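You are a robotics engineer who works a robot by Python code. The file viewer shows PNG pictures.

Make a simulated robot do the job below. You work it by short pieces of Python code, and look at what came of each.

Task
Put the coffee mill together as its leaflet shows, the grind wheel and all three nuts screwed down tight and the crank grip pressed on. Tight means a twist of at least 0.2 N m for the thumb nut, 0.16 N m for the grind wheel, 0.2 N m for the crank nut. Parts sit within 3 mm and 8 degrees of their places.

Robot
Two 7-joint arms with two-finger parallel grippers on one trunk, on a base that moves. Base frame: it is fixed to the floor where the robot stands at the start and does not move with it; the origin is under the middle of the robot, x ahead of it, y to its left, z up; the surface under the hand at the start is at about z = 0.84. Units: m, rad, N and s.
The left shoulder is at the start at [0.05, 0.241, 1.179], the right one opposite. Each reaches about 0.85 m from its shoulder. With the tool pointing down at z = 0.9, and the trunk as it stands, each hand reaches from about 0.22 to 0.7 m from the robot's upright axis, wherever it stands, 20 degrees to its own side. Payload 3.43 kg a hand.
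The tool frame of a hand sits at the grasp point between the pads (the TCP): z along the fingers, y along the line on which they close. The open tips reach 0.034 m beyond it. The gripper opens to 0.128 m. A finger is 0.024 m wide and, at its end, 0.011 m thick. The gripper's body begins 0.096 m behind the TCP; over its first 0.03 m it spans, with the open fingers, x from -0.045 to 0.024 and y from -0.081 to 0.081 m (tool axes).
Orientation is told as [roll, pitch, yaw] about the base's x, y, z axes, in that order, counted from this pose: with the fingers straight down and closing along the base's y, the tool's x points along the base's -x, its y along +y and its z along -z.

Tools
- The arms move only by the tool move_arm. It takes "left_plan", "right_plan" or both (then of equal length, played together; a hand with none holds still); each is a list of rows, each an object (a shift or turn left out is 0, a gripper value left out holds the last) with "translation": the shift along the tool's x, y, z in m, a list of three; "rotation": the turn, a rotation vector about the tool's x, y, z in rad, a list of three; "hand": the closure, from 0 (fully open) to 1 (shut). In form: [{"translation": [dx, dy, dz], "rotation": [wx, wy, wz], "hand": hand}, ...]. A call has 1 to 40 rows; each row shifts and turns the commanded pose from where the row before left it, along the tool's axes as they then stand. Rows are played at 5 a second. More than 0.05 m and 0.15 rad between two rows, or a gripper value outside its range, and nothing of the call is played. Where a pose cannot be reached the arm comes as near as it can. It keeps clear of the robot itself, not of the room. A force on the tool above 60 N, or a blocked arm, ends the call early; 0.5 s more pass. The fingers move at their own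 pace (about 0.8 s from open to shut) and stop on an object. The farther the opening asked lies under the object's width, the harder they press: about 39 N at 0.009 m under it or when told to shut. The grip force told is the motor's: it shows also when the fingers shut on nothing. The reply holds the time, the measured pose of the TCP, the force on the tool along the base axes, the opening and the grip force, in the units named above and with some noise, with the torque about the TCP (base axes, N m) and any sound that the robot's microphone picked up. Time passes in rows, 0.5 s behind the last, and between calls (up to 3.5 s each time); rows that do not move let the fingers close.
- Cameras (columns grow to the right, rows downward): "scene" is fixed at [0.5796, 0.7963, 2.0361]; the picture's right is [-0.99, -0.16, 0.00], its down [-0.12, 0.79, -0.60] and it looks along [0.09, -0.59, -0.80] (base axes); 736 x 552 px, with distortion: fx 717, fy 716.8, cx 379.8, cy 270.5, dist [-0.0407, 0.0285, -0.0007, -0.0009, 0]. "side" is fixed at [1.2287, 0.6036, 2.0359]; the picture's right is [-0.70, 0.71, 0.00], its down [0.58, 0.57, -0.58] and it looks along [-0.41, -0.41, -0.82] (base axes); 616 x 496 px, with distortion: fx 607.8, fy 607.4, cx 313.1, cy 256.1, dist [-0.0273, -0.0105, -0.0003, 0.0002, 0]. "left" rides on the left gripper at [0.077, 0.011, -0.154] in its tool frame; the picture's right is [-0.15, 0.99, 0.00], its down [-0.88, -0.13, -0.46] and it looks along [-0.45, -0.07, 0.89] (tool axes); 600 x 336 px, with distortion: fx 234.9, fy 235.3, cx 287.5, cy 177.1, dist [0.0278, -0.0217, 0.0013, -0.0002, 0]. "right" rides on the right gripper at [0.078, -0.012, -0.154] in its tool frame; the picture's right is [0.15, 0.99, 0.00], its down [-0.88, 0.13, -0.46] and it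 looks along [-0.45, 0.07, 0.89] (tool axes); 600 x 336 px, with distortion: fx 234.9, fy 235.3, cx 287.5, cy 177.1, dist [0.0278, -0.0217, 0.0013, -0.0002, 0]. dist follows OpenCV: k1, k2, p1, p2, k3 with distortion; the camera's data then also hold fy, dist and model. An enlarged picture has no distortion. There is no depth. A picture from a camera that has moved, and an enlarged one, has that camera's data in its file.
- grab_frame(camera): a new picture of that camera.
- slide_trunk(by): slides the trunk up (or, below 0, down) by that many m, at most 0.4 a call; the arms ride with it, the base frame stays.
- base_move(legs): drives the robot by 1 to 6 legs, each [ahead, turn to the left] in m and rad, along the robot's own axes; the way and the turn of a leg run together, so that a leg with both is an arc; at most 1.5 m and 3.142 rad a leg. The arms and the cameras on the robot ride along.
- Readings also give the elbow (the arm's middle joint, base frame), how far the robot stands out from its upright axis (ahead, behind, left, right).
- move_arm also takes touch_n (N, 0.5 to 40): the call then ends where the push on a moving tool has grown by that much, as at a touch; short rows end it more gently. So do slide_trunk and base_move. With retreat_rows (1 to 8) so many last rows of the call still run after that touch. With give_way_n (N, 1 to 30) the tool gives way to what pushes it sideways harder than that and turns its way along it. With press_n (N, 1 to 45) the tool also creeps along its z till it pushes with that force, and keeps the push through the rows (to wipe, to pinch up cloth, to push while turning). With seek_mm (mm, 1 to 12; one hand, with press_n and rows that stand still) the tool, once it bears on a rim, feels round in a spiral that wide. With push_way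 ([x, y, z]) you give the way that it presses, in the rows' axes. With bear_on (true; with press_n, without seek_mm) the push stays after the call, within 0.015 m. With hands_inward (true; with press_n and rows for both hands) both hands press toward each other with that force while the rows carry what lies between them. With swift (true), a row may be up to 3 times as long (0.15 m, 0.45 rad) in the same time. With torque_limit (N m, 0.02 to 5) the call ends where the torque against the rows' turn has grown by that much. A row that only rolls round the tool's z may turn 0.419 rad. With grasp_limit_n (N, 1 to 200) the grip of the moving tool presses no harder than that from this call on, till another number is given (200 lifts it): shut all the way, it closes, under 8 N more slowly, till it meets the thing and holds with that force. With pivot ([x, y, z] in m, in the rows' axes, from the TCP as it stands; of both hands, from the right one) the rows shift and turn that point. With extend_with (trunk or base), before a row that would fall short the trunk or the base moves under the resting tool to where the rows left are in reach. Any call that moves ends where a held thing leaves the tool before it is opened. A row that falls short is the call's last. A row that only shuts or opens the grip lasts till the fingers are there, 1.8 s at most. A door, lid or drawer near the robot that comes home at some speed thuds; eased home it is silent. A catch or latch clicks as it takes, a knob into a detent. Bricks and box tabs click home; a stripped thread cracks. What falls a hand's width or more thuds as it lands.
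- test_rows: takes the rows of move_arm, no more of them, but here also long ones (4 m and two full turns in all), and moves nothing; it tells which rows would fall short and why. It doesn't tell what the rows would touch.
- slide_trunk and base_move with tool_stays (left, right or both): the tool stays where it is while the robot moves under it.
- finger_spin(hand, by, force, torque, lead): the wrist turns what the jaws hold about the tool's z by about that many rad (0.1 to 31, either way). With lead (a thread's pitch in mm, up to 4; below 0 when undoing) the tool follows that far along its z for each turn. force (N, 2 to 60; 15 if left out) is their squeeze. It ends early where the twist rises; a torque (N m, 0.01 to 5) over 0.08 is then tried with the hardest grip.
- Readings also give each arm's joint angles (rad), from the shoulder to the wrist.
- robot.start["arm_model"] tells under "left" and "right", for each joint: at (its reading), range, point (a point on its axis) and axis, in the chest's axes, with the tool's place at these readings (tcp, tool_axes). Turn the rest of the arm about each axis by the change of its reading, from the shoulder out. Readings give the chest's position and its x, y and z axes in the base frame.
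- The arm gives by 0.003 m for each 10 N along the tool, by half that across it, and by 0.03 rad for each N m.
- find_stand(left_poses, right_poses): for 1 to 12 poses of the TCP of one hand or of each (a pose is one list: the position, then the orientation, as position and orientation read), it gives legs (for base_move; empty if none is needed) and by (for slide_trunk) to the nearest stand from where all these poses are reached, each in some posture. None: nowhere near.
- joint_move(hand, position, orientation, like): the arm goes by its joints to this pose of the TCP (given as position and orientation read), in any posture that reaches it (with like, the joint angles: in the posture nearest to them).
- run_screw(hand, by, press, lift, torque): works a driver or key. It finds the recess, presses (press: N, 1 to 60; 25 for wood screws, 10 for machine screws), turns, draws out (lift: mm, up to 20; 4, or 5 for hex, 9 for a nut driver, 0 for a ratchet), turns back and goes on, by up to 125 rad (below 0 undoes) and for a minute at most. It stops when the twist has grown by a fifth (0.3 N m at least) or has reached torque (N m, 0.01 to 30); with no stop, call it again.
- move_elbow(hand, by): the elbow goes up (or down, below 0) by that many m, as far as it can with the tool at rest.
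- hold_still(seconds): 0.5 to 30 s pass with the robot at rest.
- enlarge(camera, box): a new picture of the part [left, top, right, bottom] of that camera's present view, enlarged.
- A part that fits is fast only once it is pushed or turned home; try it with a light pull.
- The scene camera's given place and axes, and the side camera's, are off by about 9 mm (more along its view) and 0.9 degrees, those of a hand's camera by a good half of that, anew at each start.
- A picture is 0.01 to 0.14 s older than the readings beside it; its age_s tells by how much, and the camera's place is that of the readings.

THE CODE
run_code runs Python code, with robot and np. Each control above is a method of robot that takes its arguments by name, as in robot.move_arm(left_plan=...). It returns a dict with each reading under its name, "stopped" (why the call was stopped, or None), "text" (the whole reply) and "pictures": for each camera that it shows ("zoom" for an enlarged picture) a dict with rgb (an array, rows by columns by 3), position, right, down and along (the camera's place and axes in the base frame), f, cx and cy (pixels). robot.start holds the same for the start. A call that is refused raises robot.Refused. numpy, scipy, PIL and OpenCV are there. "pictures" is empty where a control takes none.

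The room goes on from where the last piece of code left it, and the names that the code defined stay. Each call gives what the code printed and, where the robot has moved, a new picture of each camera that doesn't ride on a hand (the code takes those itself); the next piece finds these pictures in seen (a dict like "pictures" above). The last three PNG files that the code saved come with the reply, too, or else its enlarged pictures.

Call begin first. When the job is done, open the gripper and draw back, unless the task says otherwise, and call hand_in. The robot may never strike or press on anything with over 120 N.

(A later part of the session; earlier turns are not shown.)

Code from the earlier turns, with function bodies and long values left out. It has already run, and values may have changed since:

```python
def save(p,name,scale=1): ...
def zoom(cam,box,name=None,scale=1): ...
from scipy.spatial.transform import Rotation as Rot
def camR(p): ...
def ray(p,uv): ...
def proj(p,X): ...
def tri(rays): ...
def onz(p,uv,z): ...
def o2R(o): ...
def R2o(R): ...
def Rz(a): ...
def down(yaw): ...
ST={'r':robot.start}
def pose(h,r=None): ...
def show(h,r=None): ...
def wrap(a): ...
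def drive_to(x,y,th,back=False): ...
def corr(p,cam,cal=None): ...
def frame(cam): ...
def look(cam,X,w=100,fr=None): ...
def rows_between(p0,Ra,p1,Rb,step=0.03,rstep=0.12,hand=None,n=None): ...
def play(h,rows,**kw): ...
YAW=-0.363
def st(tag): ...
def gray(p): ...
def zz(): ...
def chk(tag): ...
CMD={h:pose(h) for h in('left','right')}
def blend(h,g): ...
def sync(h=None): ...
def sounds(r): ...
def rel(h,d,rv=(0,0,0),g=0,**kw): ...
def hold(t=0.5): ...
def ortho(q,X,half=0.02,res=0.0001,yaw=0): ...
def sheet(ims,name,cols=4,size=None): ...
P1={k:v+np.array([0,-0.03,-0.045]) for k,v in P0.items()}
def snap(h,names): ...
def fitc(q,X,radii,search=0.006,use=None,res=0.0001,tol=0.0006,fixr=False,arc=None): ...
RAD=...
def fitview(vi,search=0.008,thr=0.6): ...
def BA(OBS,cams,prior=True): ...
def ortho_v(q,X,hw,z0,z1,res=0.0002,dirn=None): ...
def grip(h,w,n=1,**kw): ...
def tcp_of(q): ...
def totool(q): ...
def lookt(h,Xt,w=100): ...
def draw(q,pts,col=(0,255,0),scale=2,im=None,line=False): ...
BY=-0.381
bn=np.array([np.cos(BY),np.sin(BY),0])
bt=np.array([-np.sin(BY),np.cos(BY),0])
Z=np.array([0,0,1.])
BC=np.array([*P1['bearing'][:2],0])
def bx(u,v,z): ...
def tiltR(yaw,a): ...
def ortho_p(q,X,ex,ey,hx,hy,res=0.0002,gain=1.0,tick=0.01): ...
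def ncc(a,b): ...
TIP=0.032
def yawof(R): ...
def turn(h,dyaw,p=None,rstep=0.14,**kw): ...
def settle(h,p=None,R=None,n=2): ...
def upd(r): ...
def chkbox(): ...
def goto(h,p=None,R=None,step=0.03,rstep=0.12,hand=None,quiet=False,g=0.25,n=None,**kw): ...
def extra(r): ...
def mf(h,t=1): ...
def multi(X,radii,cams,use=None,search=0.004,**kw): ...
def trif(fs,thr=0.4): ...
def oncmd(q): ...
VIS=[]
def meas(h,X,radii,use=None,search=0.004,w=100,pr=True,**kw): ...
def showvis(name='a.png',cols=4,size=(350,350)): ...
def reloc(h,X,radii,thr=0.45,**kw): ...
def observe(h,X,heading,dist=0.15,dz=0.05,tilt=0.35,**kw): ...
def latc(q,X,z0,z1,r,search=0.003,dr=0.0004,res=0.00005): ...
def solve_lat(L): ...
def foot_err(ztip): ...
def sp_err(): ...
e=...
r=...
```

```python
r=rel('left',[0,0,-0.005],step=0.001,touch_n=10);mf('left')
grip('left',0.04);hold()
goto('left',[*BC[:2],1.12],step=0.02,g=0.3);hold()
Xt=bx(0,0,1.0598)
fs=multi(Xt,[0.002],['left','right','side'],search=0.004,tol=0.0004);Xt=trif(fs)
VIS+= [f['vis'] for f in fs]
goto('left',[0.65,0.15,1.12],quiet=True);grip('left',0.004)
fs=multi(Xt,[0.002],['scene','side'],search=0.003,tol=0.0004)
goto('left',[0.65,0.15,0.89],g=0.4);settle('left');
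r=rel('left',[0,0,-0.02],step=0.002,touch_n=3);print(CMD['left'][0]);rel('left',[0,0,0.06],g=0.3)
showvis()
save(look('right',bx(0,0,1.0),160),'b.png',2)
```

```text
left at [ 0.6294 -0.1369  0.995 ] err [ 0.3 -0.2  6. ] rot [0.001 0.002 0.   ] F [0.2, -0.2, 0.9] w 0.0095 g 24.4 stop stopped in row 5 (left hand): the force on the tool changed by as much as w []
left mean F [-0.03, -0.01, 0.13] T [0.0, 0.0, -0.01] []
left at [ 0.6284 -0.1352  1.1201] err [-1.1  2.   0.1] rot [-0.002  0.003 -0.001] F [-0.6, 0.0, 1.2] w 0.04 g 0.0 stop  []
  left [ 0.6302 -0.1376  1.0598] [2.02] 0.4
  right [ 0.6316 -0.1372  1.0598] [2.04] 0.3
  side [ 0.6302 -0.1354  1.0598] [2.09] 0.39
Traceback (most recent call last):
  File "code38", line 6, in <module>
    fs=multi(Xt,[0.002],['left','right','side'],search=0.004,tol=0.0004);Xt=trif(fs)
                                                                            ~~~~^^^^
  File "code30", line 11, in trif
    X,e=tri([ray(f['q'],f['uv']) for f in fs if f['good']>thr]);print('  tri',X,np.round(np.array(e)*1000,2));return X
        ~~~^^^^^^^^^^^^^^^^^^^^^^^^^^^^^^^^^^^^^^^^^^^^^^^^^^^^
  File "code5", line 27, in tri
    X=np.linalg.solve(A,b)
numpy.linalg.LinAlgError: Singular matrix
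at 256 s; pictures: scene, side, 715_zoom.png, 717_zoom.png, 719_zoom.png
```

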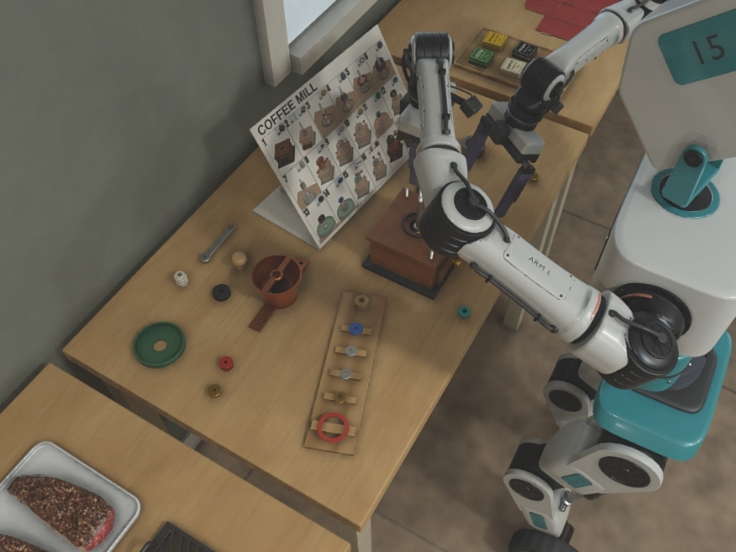

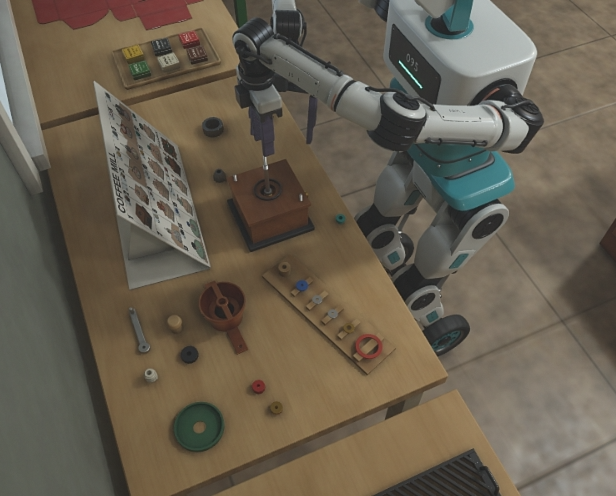

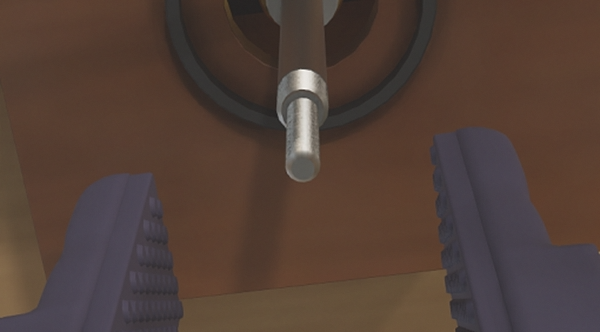

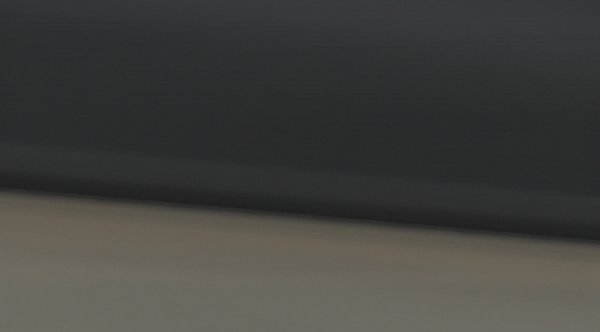

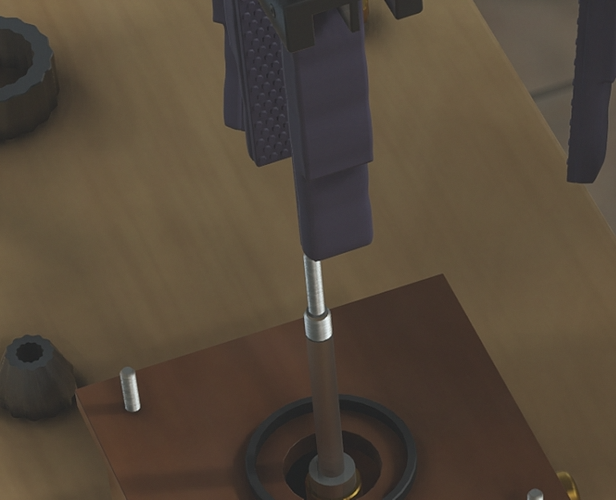

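```python
goto('left',[0.65,0.17,1.12],quiet=True);grip('left',0.004)
goto('left',[0.65,0.17,0.89],g=0.4,quiet=True);settle('left');
r=rel('left',[0,0,-0.02],step=0.002,touch_n=3);print(CMD['left'][0]);rel('left',[0,0,0.06],g=0.3)
goto('left',[*P1['brass'][:2],0.95],down(-0.032),g=0.4,quiet=True)
observe('right',bx(0,0,1.03),BY+0.95,0.16,0.05,0.45);hold()
Xt=bx(0,0,1.0598)
for za,zb,rr in[(1.04,1.052,0.003),(1.0,1.01,0.005),(0.965,0.975,0.005)]:
    L=[]
    for c in('scene','side'):
        q=look(c,bx(0,0,1.0),120);t,cc,r_=latc(q,BC,za,zb,rr);L.append((t,cc));print(c,round(r_*1000,2))
    solve_lat(L)
sheet([ortho_v(look(c,bx(0,0,1.01),w),BC,0.02,0.93,1.075,0.00015) for c,w in(('right',180),('side',100),('scene',120))],'b.png',3)
```

```text
left at [0.6511 0.1696 0.8889] err [ 0.7 -0.3 -0.6] rot [ 0.    -0.001 -0.001] F [0.5, 0.0, -0.3] w 0.0044 g 0.0 stop  []
left at [0.6508 0.1702 0.8728] err [0.2 0.4 3.4] rot [ 0.    -0.    -0.001] F [-0.7, 0.1, 0.9] w 0.0044 g 0.1 stop stopped in row 9 (left hand): the force on the tool changed by as much as w []
[0.6506 0.1698 0.8728]
left at [0.6504 0.1703 0.9349] err [-0.2  0.5  2.1] rot [ 0.    -0.    -0.001] F [-0.7, -0.2, -1.1] w 0.0044 g 0.0 stop  []
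right at [ 0.4939 -0.2235  1.0805] err [-0.8 -0.1  0.5] rot [-0.005  0.005  0.   ] F [-0.6, -0.4, 0.4] w 0.1279 g 0.2 stop  []
scene 3.06
side 2.98
  lat [-0.34 -0.17] -> err xy [0.33 0.14] resid [ 0. -0.]
scene 5.04
side 5.14
  lat [-0.29 -0.14] -> err xy [0.28 0.13] resid [ 0. -0.]
scene 5.06
side 5.08
  lat [-0.36 -0.08] -> err xy [0.34 0.3 ] resid [ 0. -0.]
at 269 s; pictures: scene, side, b.png
```

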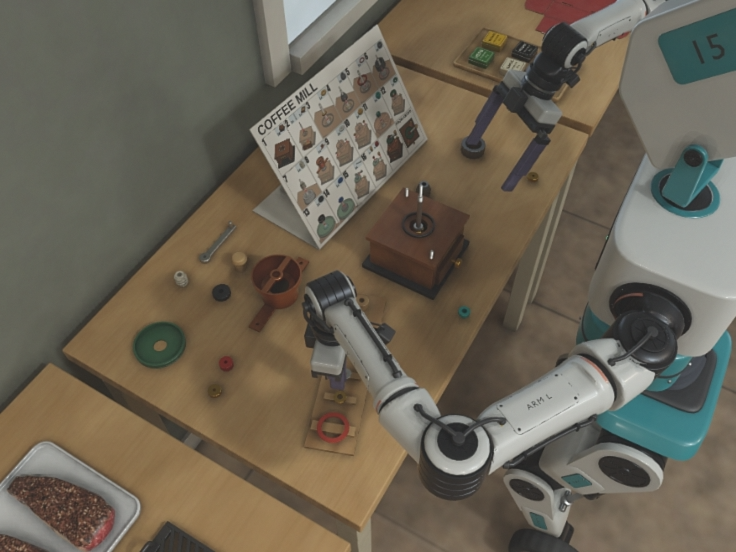

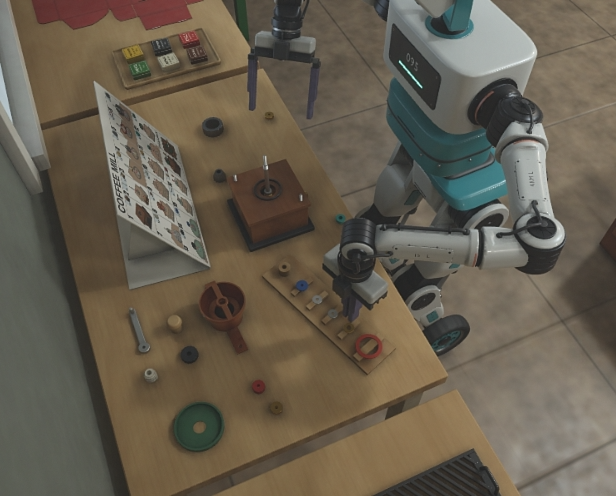

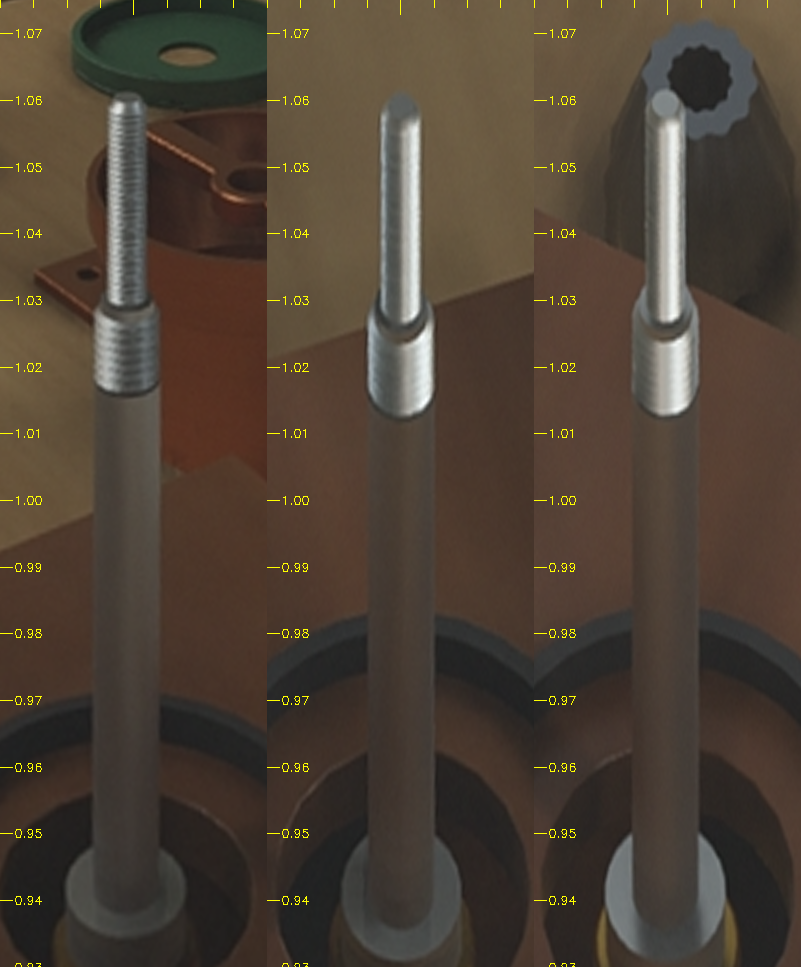

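```python
AX=np.array([0.6298,-0.1370,0])
def ax(z): return AX+z*Z
HELD={}
def pick(h,X,radii,yaw,wopen,tipz,force=15,use=[0],off=(0,0,0),above=0.012,lift=0.03,thr=0.45,**kw):
    X=np.array(X,float);off=np.array(off,float)
    grip(h,wopen)
    goto(h,[*(X+off)[:2],X[2]+TIP+above],down(yaw),g=0.35,step=0.02);hold()
    f=meas(h,X,radii,use=use,search=0.006,**kw)
    assert f['good']>thr,'part not found where expected'
    p,R=CMD[h];CMD[h]=(p+(X-f['X']),R)
    r=goto(h,[*(X+off)[:2],tipz+TIP],step=0.002,touch_n=3,g=0);hold()
    assert not r['stopped'],'touched on the way down'
    for i in range(3):
        f=meas(h,X,radii,use=use,search=0.003,**kw);e=(f['X']+off-CMD[h][0])*[1,1,0]
        if f['good']<0.3 or np.linalg.norm(e)<0.0008: break
        p,R=CMD[h];CMD[h]=(p+(X-f['X']),R);goto(h,[*(X+off)[:2],tipz+TIP],g=0,quiet=True);hold()
    grip(h,0,grasp_limit_n=force);hold();print('gripped',ST['r'][h+'_width'],ST['r'][h+'_finger_force'],ST['r'][h+'_mean force'])
    zt=CMD[h][0][2]-X[2]
    rel(h,[0,0,lift],step=0.006);hold()
    HELD[h]=np.array([0,0,zt]);return inhand(h,radii,use=use,guess=CMD[h][1].T@(-off),**kw)
def inhand(h,radii,use=[0],guess=None,search=0.003,**kw):
    g=HELD[h].copy()
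    if guess is not None: g[:2]=guess[:2]
    p,R=CMD[h];f=meas(h,p+R@g,radii,use=use,search=search,pr=False,**kw)
    HELD[h]=R.T@(f['X']-p);print('  in hand',np.round(HELD[h]*1000,2),'r',np.round(f['r']*1000,2),round(f['good'],2));return f
VIS.clear()
pick('left',P1['brass'],RAD['brass'],-0.032,0.032,0.8542,force=15)
save(lookt('left',[0,0,0.025]),'b.png',2);showvis()
```

```text
left at [0.7288 0.2219 0.9059] err [-0.8 -1.   0.2] rot [-0.003  0.    -0.002] F [-0.4, -0.3, -0.5] w 0.0313 g 0.1 stop  []
  meas [0.7301 0.2235 0.8617] d [0.51 0.58] r [5.36] 1.0
left at [0.7309 0.2233 0.886 ] err [ 1.3  0.4 -0.2] rot [-0.002  0.    -0.001] F [0.1, 1.0, 0.2] w 0.0313 g 0.0 stop  []
  meas [0.729  0.2233 0.8617] d [-0.57  0.4 ] r [5.37] 1.0
gripped 0.0232 13.5 [0.52, 0.07, 0.12]
left at [0.7307 0.2224 0.9146] err [ 1.1 -0.5 -1.6] rot [-0.002  0.     0.001] F [-0.7, 0.1, -0.8] w 0.0232 g 13.3 stop  []
  in hand [ 0.54  0.11 24.51] r [5.43] 0.94
at 278 s; pictures: scene, side, b.png, a.png
```

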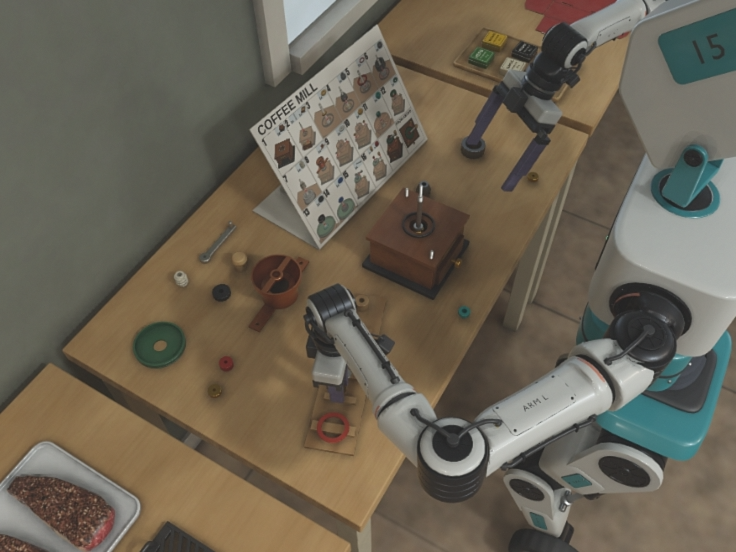

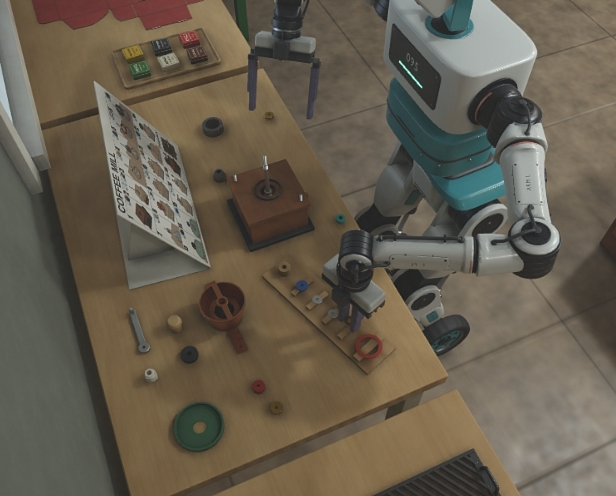

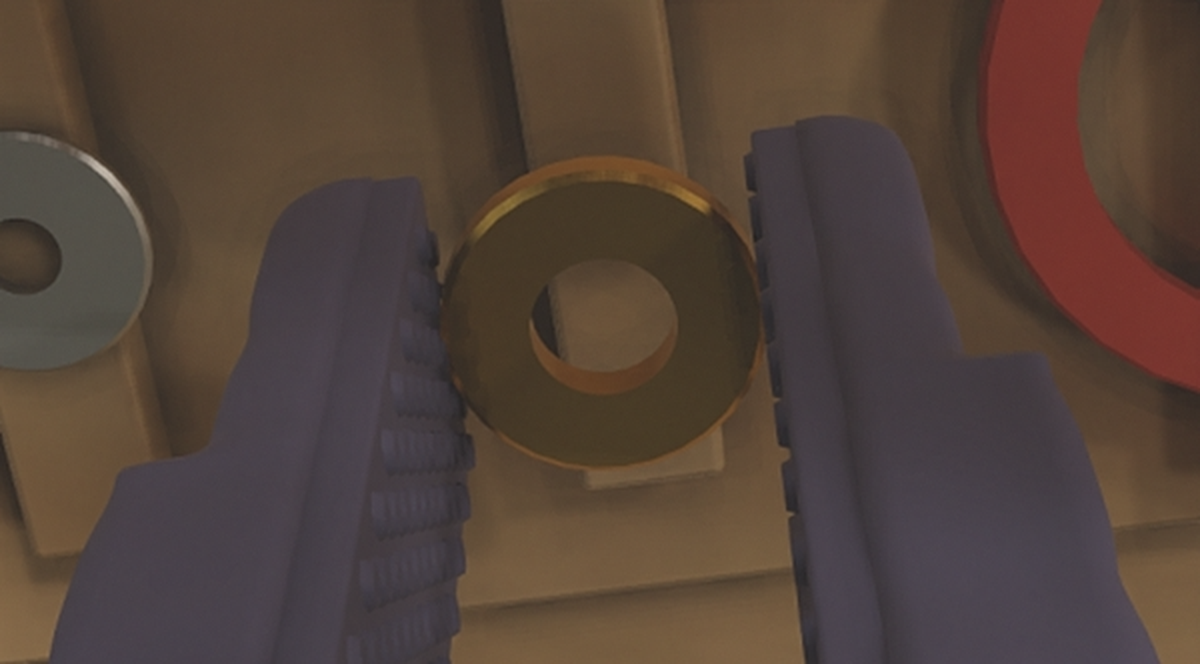

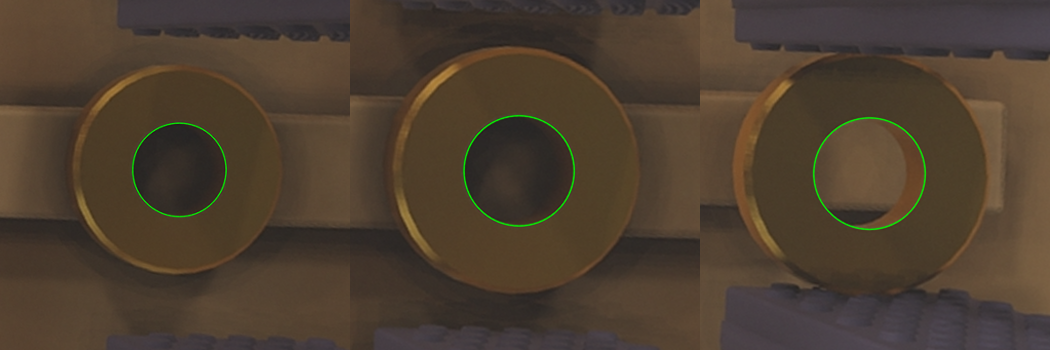

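```python
def put_at(h,X,yaw=None,**kw):
    # bring held reference point to X
    R=CMD[h][1] if yaw is None else down(yaw)
    return goto(h,np.array(X)-R@HELD[h],R,**kw)
def held(h): return CMD[h][0]+CMD[h][1]@HELD[h]
ZTOP=1.0598
def pin_err(h,X=None,thr=0.3):
    X=ax(ZTOP) if X is None else X
    f=meas(h,X,[0.002],search=0.0025,tol=0.0003,fixr=True,pr=False);e=(held(h)-f['X'])*[1,1,0]
    print('  pin',np.round((f['X']-X)*1000,2)[:2],'part-pin',np.round(e*1000,2)[:2],round(f['good'],2));return e,f
VIS.clear()
rel('left',[0,0,1.13-CMD['left'][0][2]],quiet=True,g=0.3)
put_at('left',ax(1.10),YAW,g=0.3,quiet=True);put_at('left',ax(1.072),g=0.3,step=0.01);hold()
inhand('left',RAD['brass']);pin_err('left')
r=put_at('left',ax(1.058),g=0.3,step=0.002,touch_n=3);hold()
inhand('left',RAD['brass']);e,f=pin_err('left')
save(look('right',ax(1.05),100),'b.png',2);showvis()
```

```text
left at [ 0.6318 -0.1403  1.1219] err [ 1.5 -3.  -2.6] rot [ 0.003 -0.001  0.001] F [-0.5, 0.0, -1.2] w 0.0232 g 13.6 stop  []
left at [ 0.6315 -0.1346  1.0976] err [1.3 2.8 1.1] rot [ 0. -0.  0.] F [-0.4, 0.0, -0.7] w 0.0232 g 13.7 stop  []
  in hand [ 0.53  0.09 24.51] r [5.41] 0.94
  pin [-0.36 -0.55] part-pin [0.74 1.35] 0.36
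left at [ 0.6307 -0.1347  1.0839] err [0.5 2.6 1.4] rot [ 0.    -0.     0.002] F [0.4, -1.1, 0.3] w 0.0232 g 13.9 stop  []
  in hand [ 0.53  0.12 24.51] r [5.39] 0.89
  pin [ 0.32 -1.37] part-pin [-0.17  2.19] 0.86
at 287 s; pictures: scene, side, b.png, a.png
```

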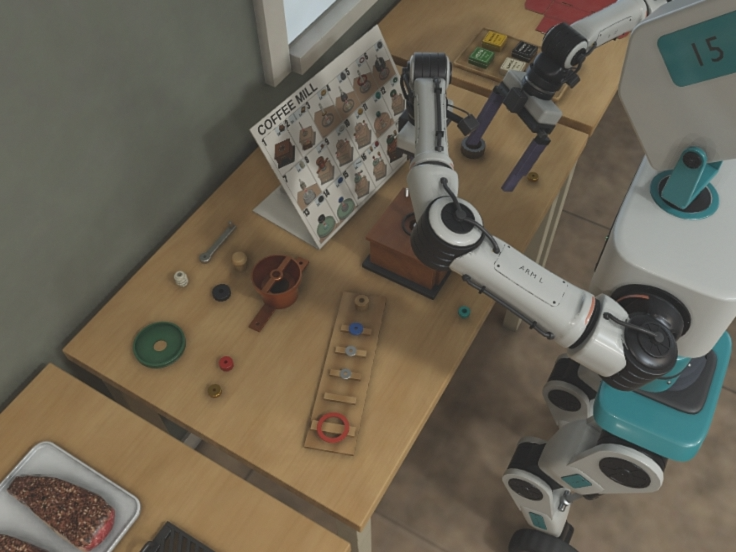

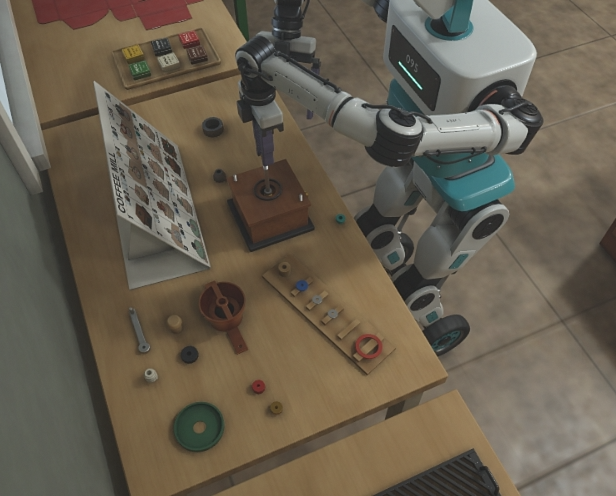

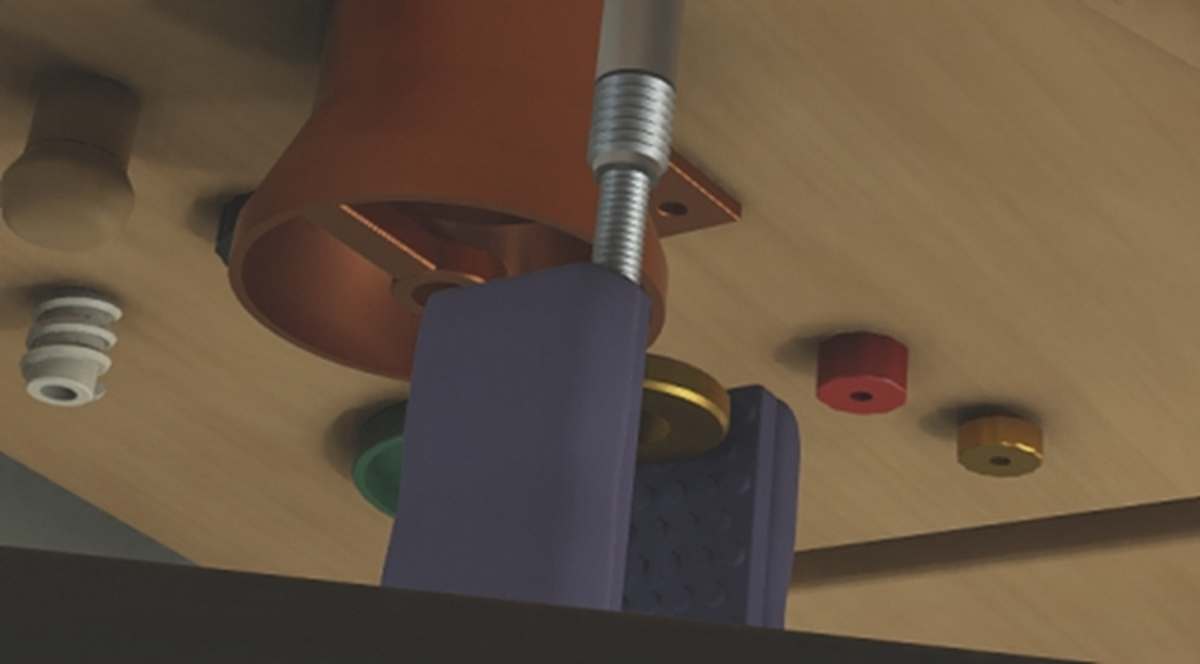

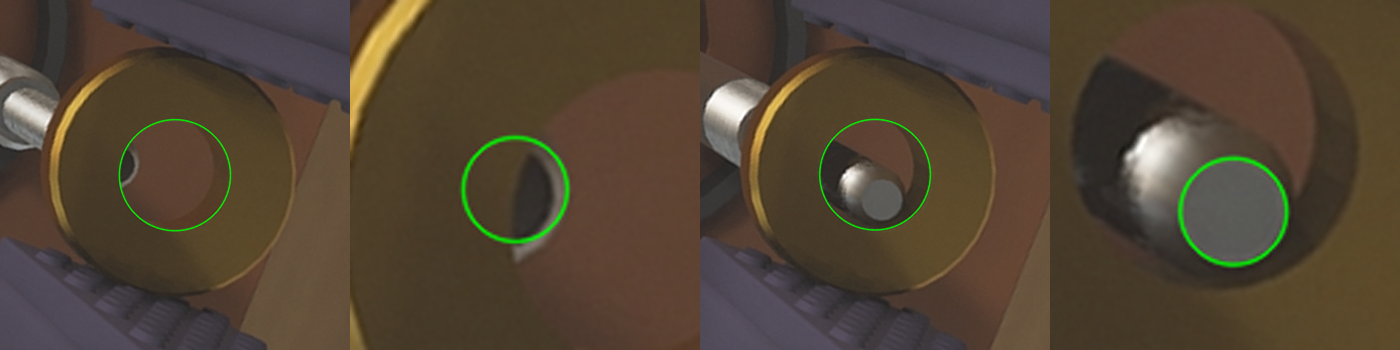

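```python
def goto(h,p=None,R=None,step=0.03,rstep=0.12,hand=None,quiet=False,g=0.25,n=None,**kw):
    p0,Ra=CMD[h]; p=p0 if p is None else np.array(p,float); R=Ra if R is None else R
    r=play(h,rows_between(p0,Ra,p,R,step,rstep,hand,n),**kw)
    if g>0 and not r['stopped']: hold()
    p1,R1=pose(h); CMD[h]=(p,R)
    if r['stopped']:
        L=np.linalg.norm(p-p0)
        if "row's line" in r['stopped'] and L>1e-4 and np.linalg.norm(Rot.from_matrix(R@Ra.T).as_rotvec())<0.01:
            d=(p-p0)/L;CMD[h]=(p0+d*(d@(p1-p0)),R);blend(h,0)
        else: sync(h)
    else: blend(h,g)
    if not quiet or r['stopped'] or np.linalg.norm(p1-p)>0.004: print(h,'at',p1,'err',np.round((p1-p)*1000,1),'rot',np.round(Rot.from_matrix(R1@R.T).as_rotvec(),3),'F',r[h+'_contact_force'],'w',r[h+'_width'],'g',r[h+'_finger_force'],'STOP' if r['stopped'] else '',(r['stopped'] or '')[:75],extra(r) or '')
    return r
def blend(h,g):
    p,R=CMD[h];pm,Rm=pose(h)
    rv=Rot.from_matrix(Rm@R.T).as_rotvec()
    if np.linalg.norm(pm-p)>0.007 or np.linalg.norm(rv)>0.03: g=1
    CMD[h]=(p+g*(pm-p),Rot.from_rotvec(g*rv).as_matrix()@R)
def shift(h,e): CMD[h]=(CMD[h][0]+e,CMD[h][1])
def fix_by_pin(h,X=None,gain=1.0):
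    X=ax(ZTOP) if X is None else X
    e,f=pin_err(h,X)
    if f['good']>0.4: shift(h,gain*(X-f['X']))
    return f['good']
VIS.clear()
fix_by_pin('left');put_at('left',ax(1.05),g=0,step=0.002,touch_n=3);hold()
fix_by_pin('left',gain=0.7);put_at('left',ax(1.039),g=0,step=0.002,touch_n=3);hold()
fix_by_pin('left',gain=0.5)
r=put_at('left',ax(1.02),g=0,step=0.001,touch_n=4);mf('left')
inhand('left',[0.0053,0.0115],use=[1]);pin_err('left')
save(look('right',ax(1.02),100),'b.png',2);showvis()
```

```text
pin [ 0.32 -1.37] part-pin [-0.17  2.19] 0.86
left at [ 0.6304 -0.138   1.0749] err [ 0.2 -0.6  0.4] rot [ 0.    -0.    -0.001] F [0.5, -0.4, 0.2] w 0.0232 g 13.9   
  pin [0.38 1.2 ] part-pin [-0.38 -1.2 ] 0.54
left at [ 0.6302 -0.1359  1.0645] err [-0.   1.5  1. ] rot [ 0.    -0.    -0.001] F [-0.8, 0.9, -0.4] w 0.0232 g 13.0   
  pin [ 0.72 -0.27] part-pin [-0.72  0.27] 0.6
left at [ 0.6304 -0.138   1.0459] err [ 0.2 -0.6  1.4] rot [ 0.    -0.    -0.001] F [0.4, -0.1, -0.8] w 0.0232 g 13.4   
left mean F [0.24, -0.06, 0.11] T [-0.01, 0.0, 0.01] []
  in hand [ 0.24  0.16 24.51] r [11.64] 0.7
  pin [-0.54  0.71] part-pin [ 0.83 -0.77] 0.57
at 296 s; pictures: scene, side, b.png, a.png
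```

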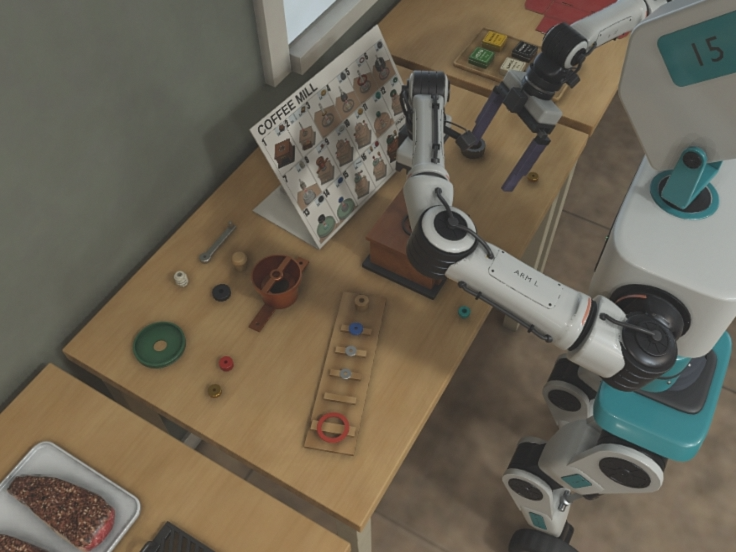

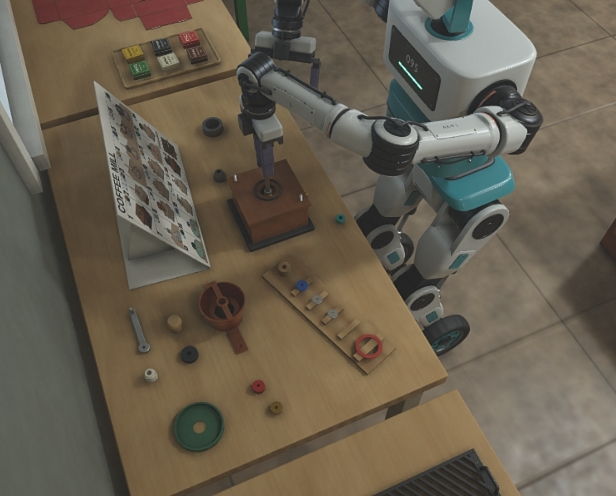

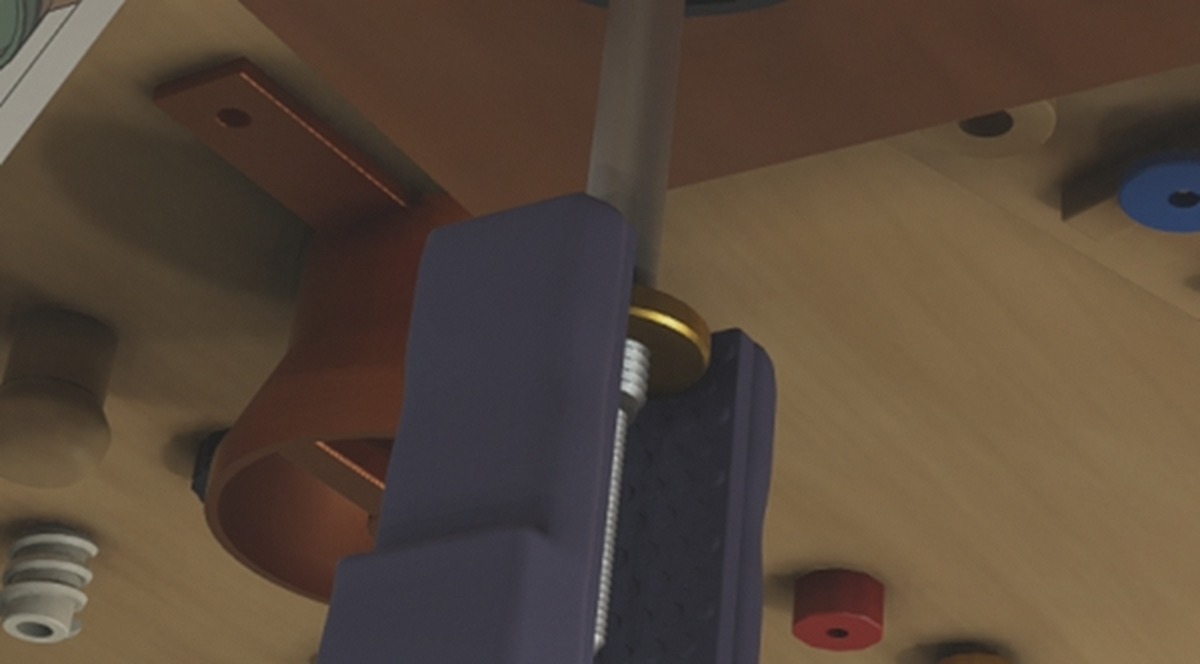

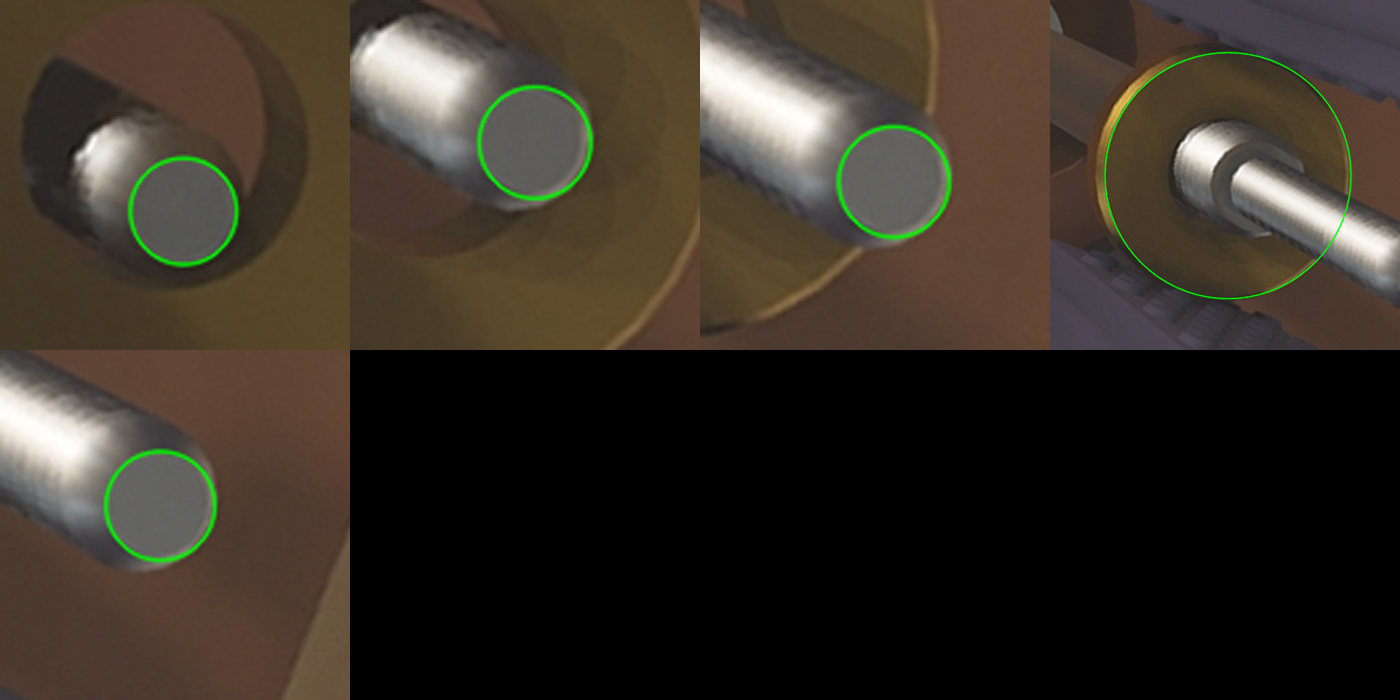

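```python
def slide_down(h,ztcp,touch=5,seg=0.03,step=0.003):
    while CMD[h][0][2]>ztcp+1e-4:
        dz=max(ztcp-CMD[h][0][2],-seg)
        r=rel(h,[0,0,dz],step=step,touch_n=touch,quiet=True);F=mf(h,0.8)
        if r['stopped']: return False
        lat=np.array([F[0],F[1],0])
        if np.linalg.norm(lat)>1.5: rel(h,lat*0.00015,quiet=True)
    return True
ok=slide_down('left',0.9765);print(ok,CMD['left'][0])
if ok:
    grip('left',0.028);hold(1);show('left');print(extra(ST['r']))
    rel('left',[0,0,0.02],step=0.005);grip('left',0.04)
    goto('left',[*CMD['left'][0][:2],1.12],step=0.02,g=0.3)
    sheet([ortho_v(look(c,bx(0,0,0.95),100),AX,0.04,0.91,0.99,0.00015) for c in('right','side')],'b.png',2)
    f=meas('left',ax(0.9465),[0.0295,0.033],use=[0,1],tol=0.001);showvis()
```

```text
left at [ 0.6291 -0.1384  1.0434] err [-1.1 -1.  28.9] rot [-0.002  0.001 -0.001] F [-0.3, -1.0, 0.0] w 0.0232 g 13.8 STOP stopped in row 3 (left hand): the force on the tool changed by as much as w 
left mean F [-0.08, 0.18, -0.46] T [0.0, -0.01, 0.01] []
False [ 0.6302 -0.1374  1.0434]
at 298 s; pictures: scene, side
```

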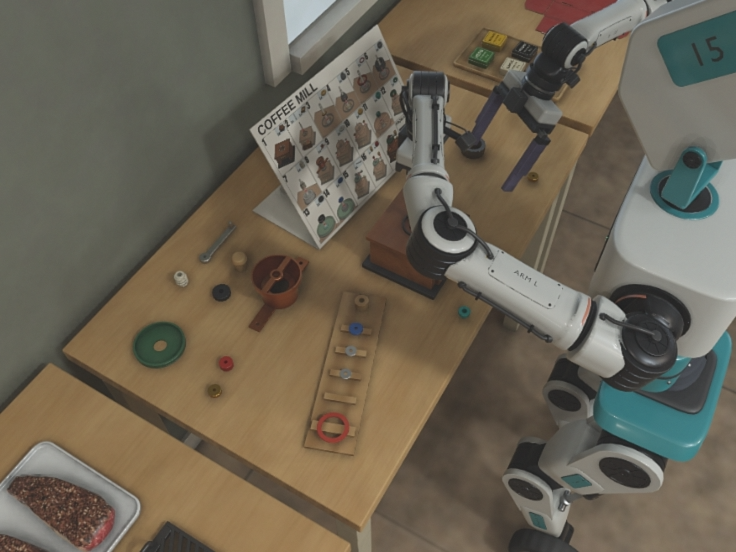

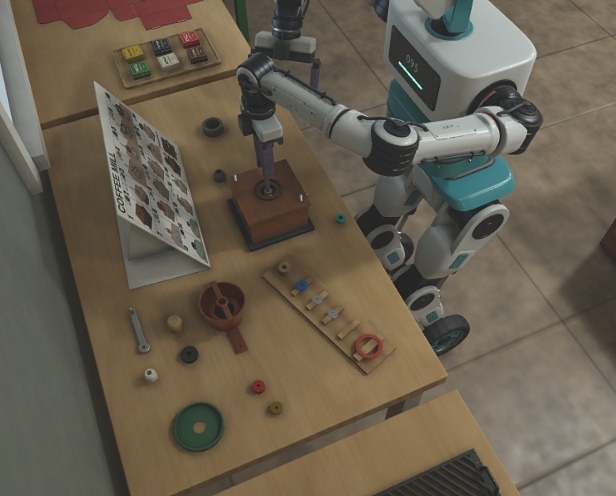

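```python
VIS.clear()
f=inhand('left',[0.0053,0.0115],use=[0]);f=inhand('left',[0.0053,0.0115],use=[1]);pin_err('left')
save(lookt('left',[0,0,0.02]),'b.png',2)
q=look('right',ax(1.02),100);save(q,'c.png',2);showvis()
```

```text
in hand [ 0.21 -0.08 24.51] r [5.4] 0.33
  in hand [ 0.24 -0.08 24.51] r [11.63] 0.53
  pin [-0.52  0.76] part-pin [ 0.72 -1.05] 0.6
at 298 s; pictures: b.png, c.png, a.png
```

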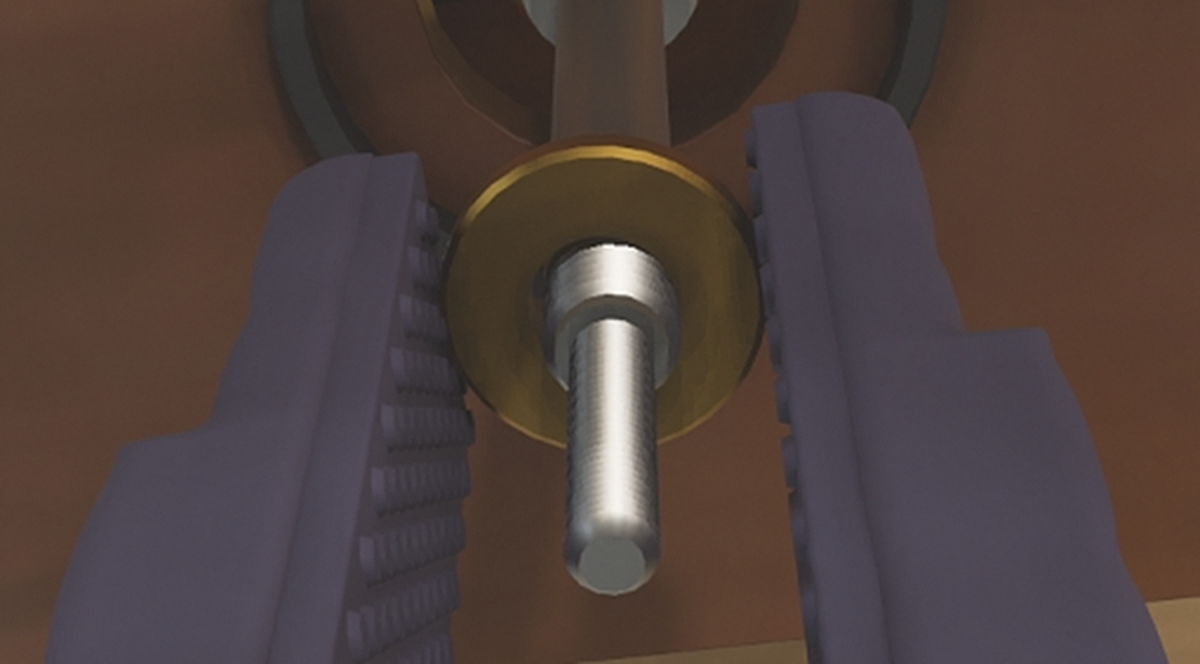

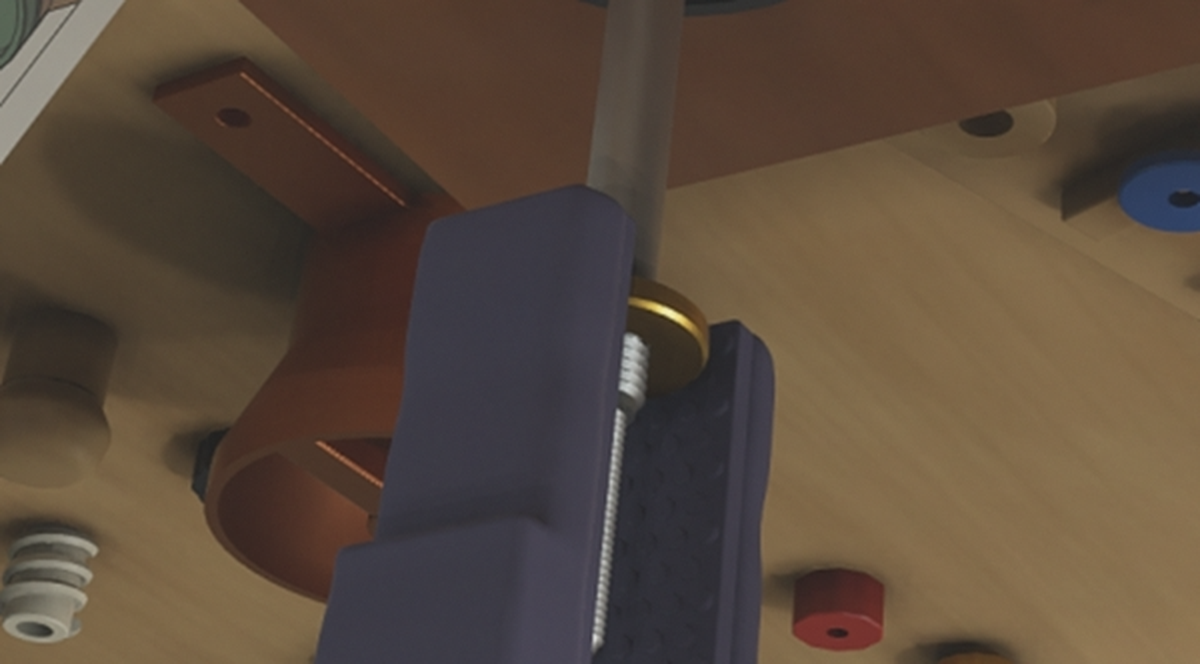

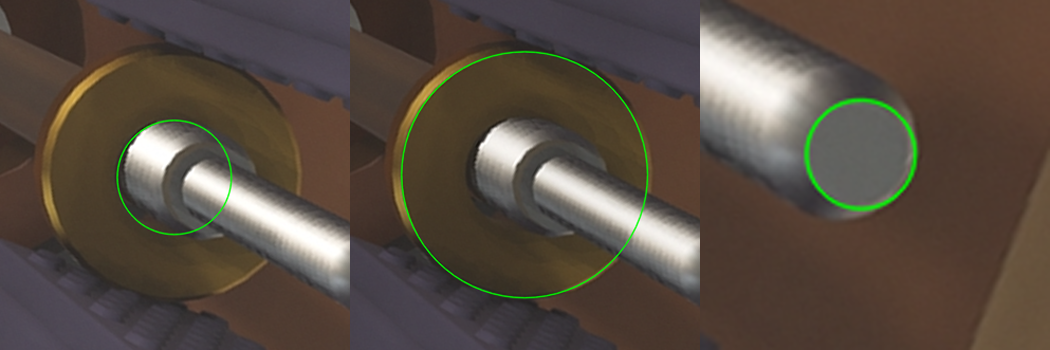

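```python
rel('left',0.0007*bt-0.0004*bn+0.002*Z);hold();pin_err('left')
r=rel('left',[0,0,-0.008],step=0.001,touch_n=3);mf('left');pin_err('left')
save(lookt('left',[0,0,0.02]),'b.png',2);VIS.clear()
```

```text
left at [ 0.6297 -0.1364  1.0467] err [-0.4  0.2  1.3] rot [-0.002  0.001 -0.001] F [0.2, -0.2, -0.3] w 0.0232 g 13.4   
  pin [-0.68  0.9 ] part-pin [ 0.77 -0.39] 0.59
left at [ 0.6296 -0.1366  1.0432] err [-0.5 -0.   5.8] rot [ 0.    -0.    -0.001] F [-0.1, -0.1, -0.2] w 0.0232 g 13.4 STOP stopped in row 6 (left hand): the force on the tool changed by as much as w 
left mean F [0.06, -0.23, -0.46] T [-0.03, -0.02, -0.01] []
  pin [-0.67  0.99] part-pin [ 0.76 -0.47] 0.61
at 302 s; pictures: scene, side, b.png
```

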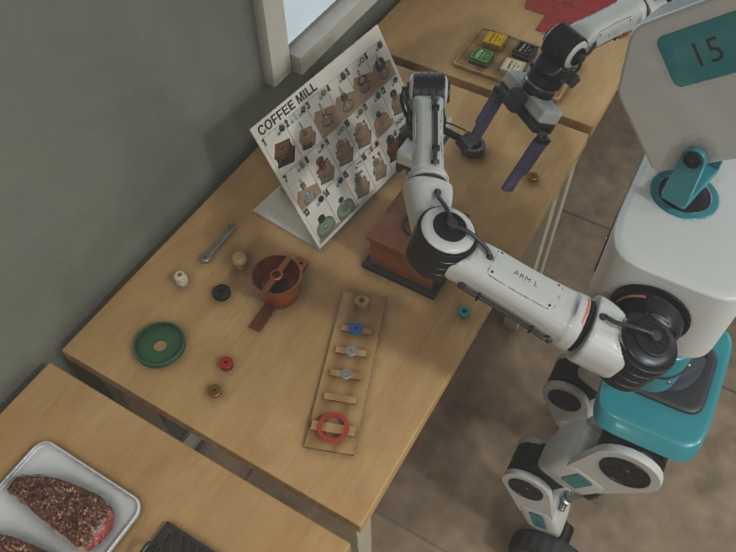

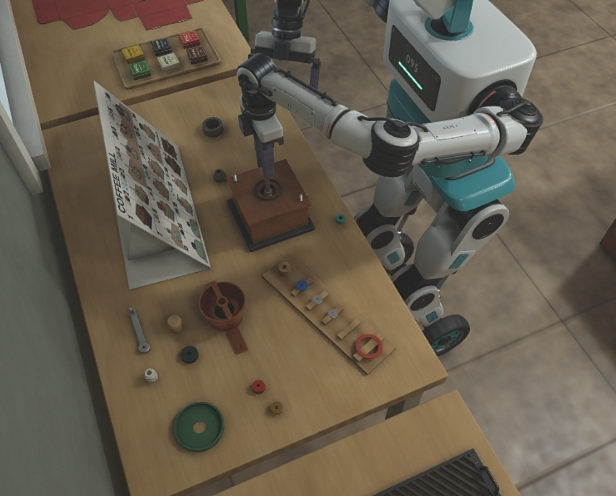

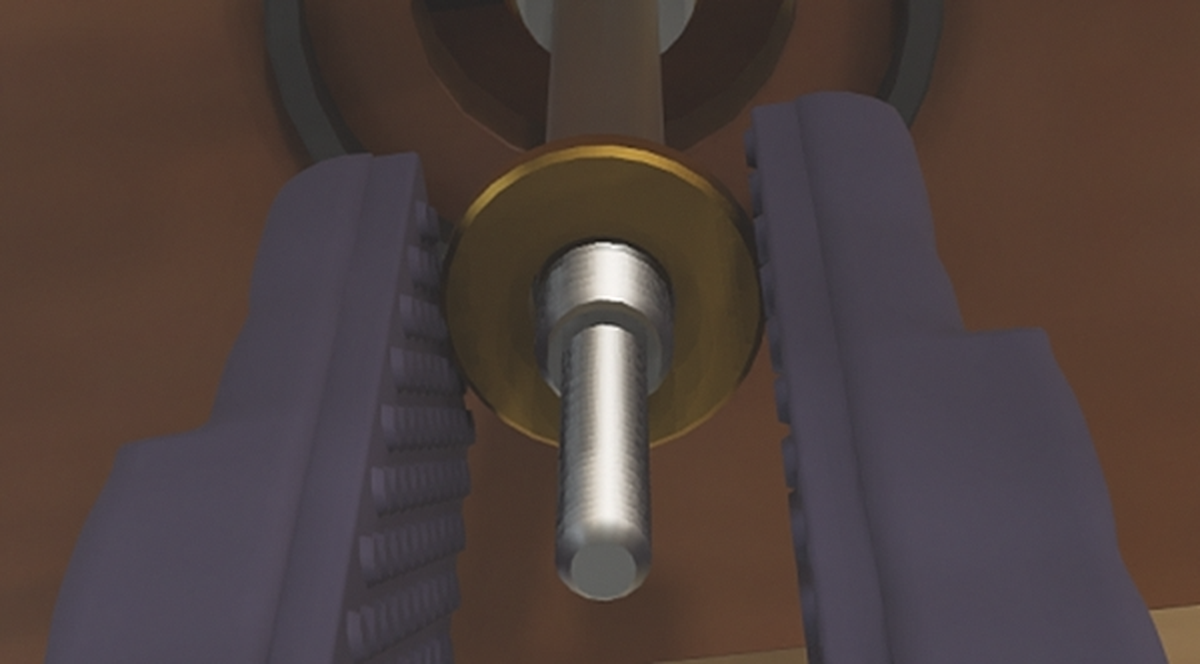

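```python
def pass_step(h,errf,n=6,gain=0.8,touch=3,depth=0.005):
    z0=CMD[h][0][2]
    for i in range(n):
        e=errf()
        r=rel(h,-gain*e+0.0015*Z,quiet=True)
        r=rel(h,[0,0,z0-depth-CMD[h][0][2]],step=0.001,touch_n=touch,quiet=True);hold()
        if not r['stopped']: print('passed after',i+1);return True
    return False
ok=pass_step('left',lambda:pin_err('left')[0]);mf('left')
if ok: ok=slide_down('left',0.9765);print(ok,CMD['left'][0])
if ok:
    grip('left',0.028);hold(1);show('left');print(extra(ST['r']))
    rel('left',[0,0,0.02],step=0.005);grip('left',0.04)
    goto('left',[*CMD['left'][0][:2],1.12],step=0.02,g=0.3)
    sheet([ortho_v(look(c,bx(0,0,0.95),100),AX,0.04,0.91,0.99,0.00015) for c in('right','side')],'b.png',2)
    VIS.clear();f=meas('left',ax(0.9465),[0.0295,0.033],use=[0,1],tol=0.001);showvis()
else: save(lookt('left',[0,0,0.02]),'b.png',2)
```

```text
pin [-0.67  0.99] part-pin [ 0.76 -0.48] 0.59
left at [ 0.6298 -0.1366  1.0446] err [ 0.3 -0.4  6.4] rot [ 0.    -0.    -0.001] F [0.1, -1.1, -0.6] w 0.0232 g 13.9 STOP stopped in row 5 (left hand): the force on the tool changed by as much as w 
  pin [-0.53  0.9 ] part-pin [ 0.01 -0.01] 0.58
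left at [ 0.6309 -0.1365  1.044 ] err [ 1.4 -0.3  5.8] rot [ 0.    -0.    -0.001] F [-0.2, -0.9, 0.2] w 0.0232 g 13.6 STOP stopped in row 4 (left hand): the force on the tool changed by as much as w 
  pin [-0.92  1.09] part-pin [ 0.38 -0.19] 0.6
left at [ 0.629  -0.1362  1.0436] err [-0.2 -0.2  5.4] rot [ 0.    -0.    -0.001] F [0.4, -0.5, -0.2] w 0.0232 g 13.1 STOP stopped in row 6 (left hand): the force on the tool changed by as much as w 
  pin [-1.48  1.49] part-pin [ 0.64 -0.44] 0.58
left at [ 0.6289 -0.136   1.0434] err [ 0.2 -0.3  5.2] rot [ 0.    -0.    -0.001] F [0.0, 1.0, 0.3] w 0.0232 g 13.7 STOP stopped in row 5 (left hand): the force on the tool changed by as much as w 
  pin [-2.24  1.95] part-pin [ 0.89 -0.55] 0.27
left at [ 0.6296 -0.1358  1.0445] err [ 1.6 -0.6  6.3] rot [ 0.    -0.    -0.001] F [-0.5, 0.7, 0.6] w 0.0232 g 13.7 STOP stopped in row 4 (left hand): the force on the tool changed by as much as w 
  pin [1.1  2.22] part-pin [-3.16 -0.38] 0.27
left at [ 0.6319 -0.133   1.0454] err [1.4 1.9 7.2] rot [ 0.    -0.    -0.001] F [0.7, 0.3, 0.7] w 0.0232 g 13.7 STOP stopped in row 4 (left hand): the force on the tool changed by as much as w 
left mean F [-0.1, 0.06, 0.36] T [-0.02, -0.01, -0.02] []
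at 317 s; pictures: scene, side, b.png
```

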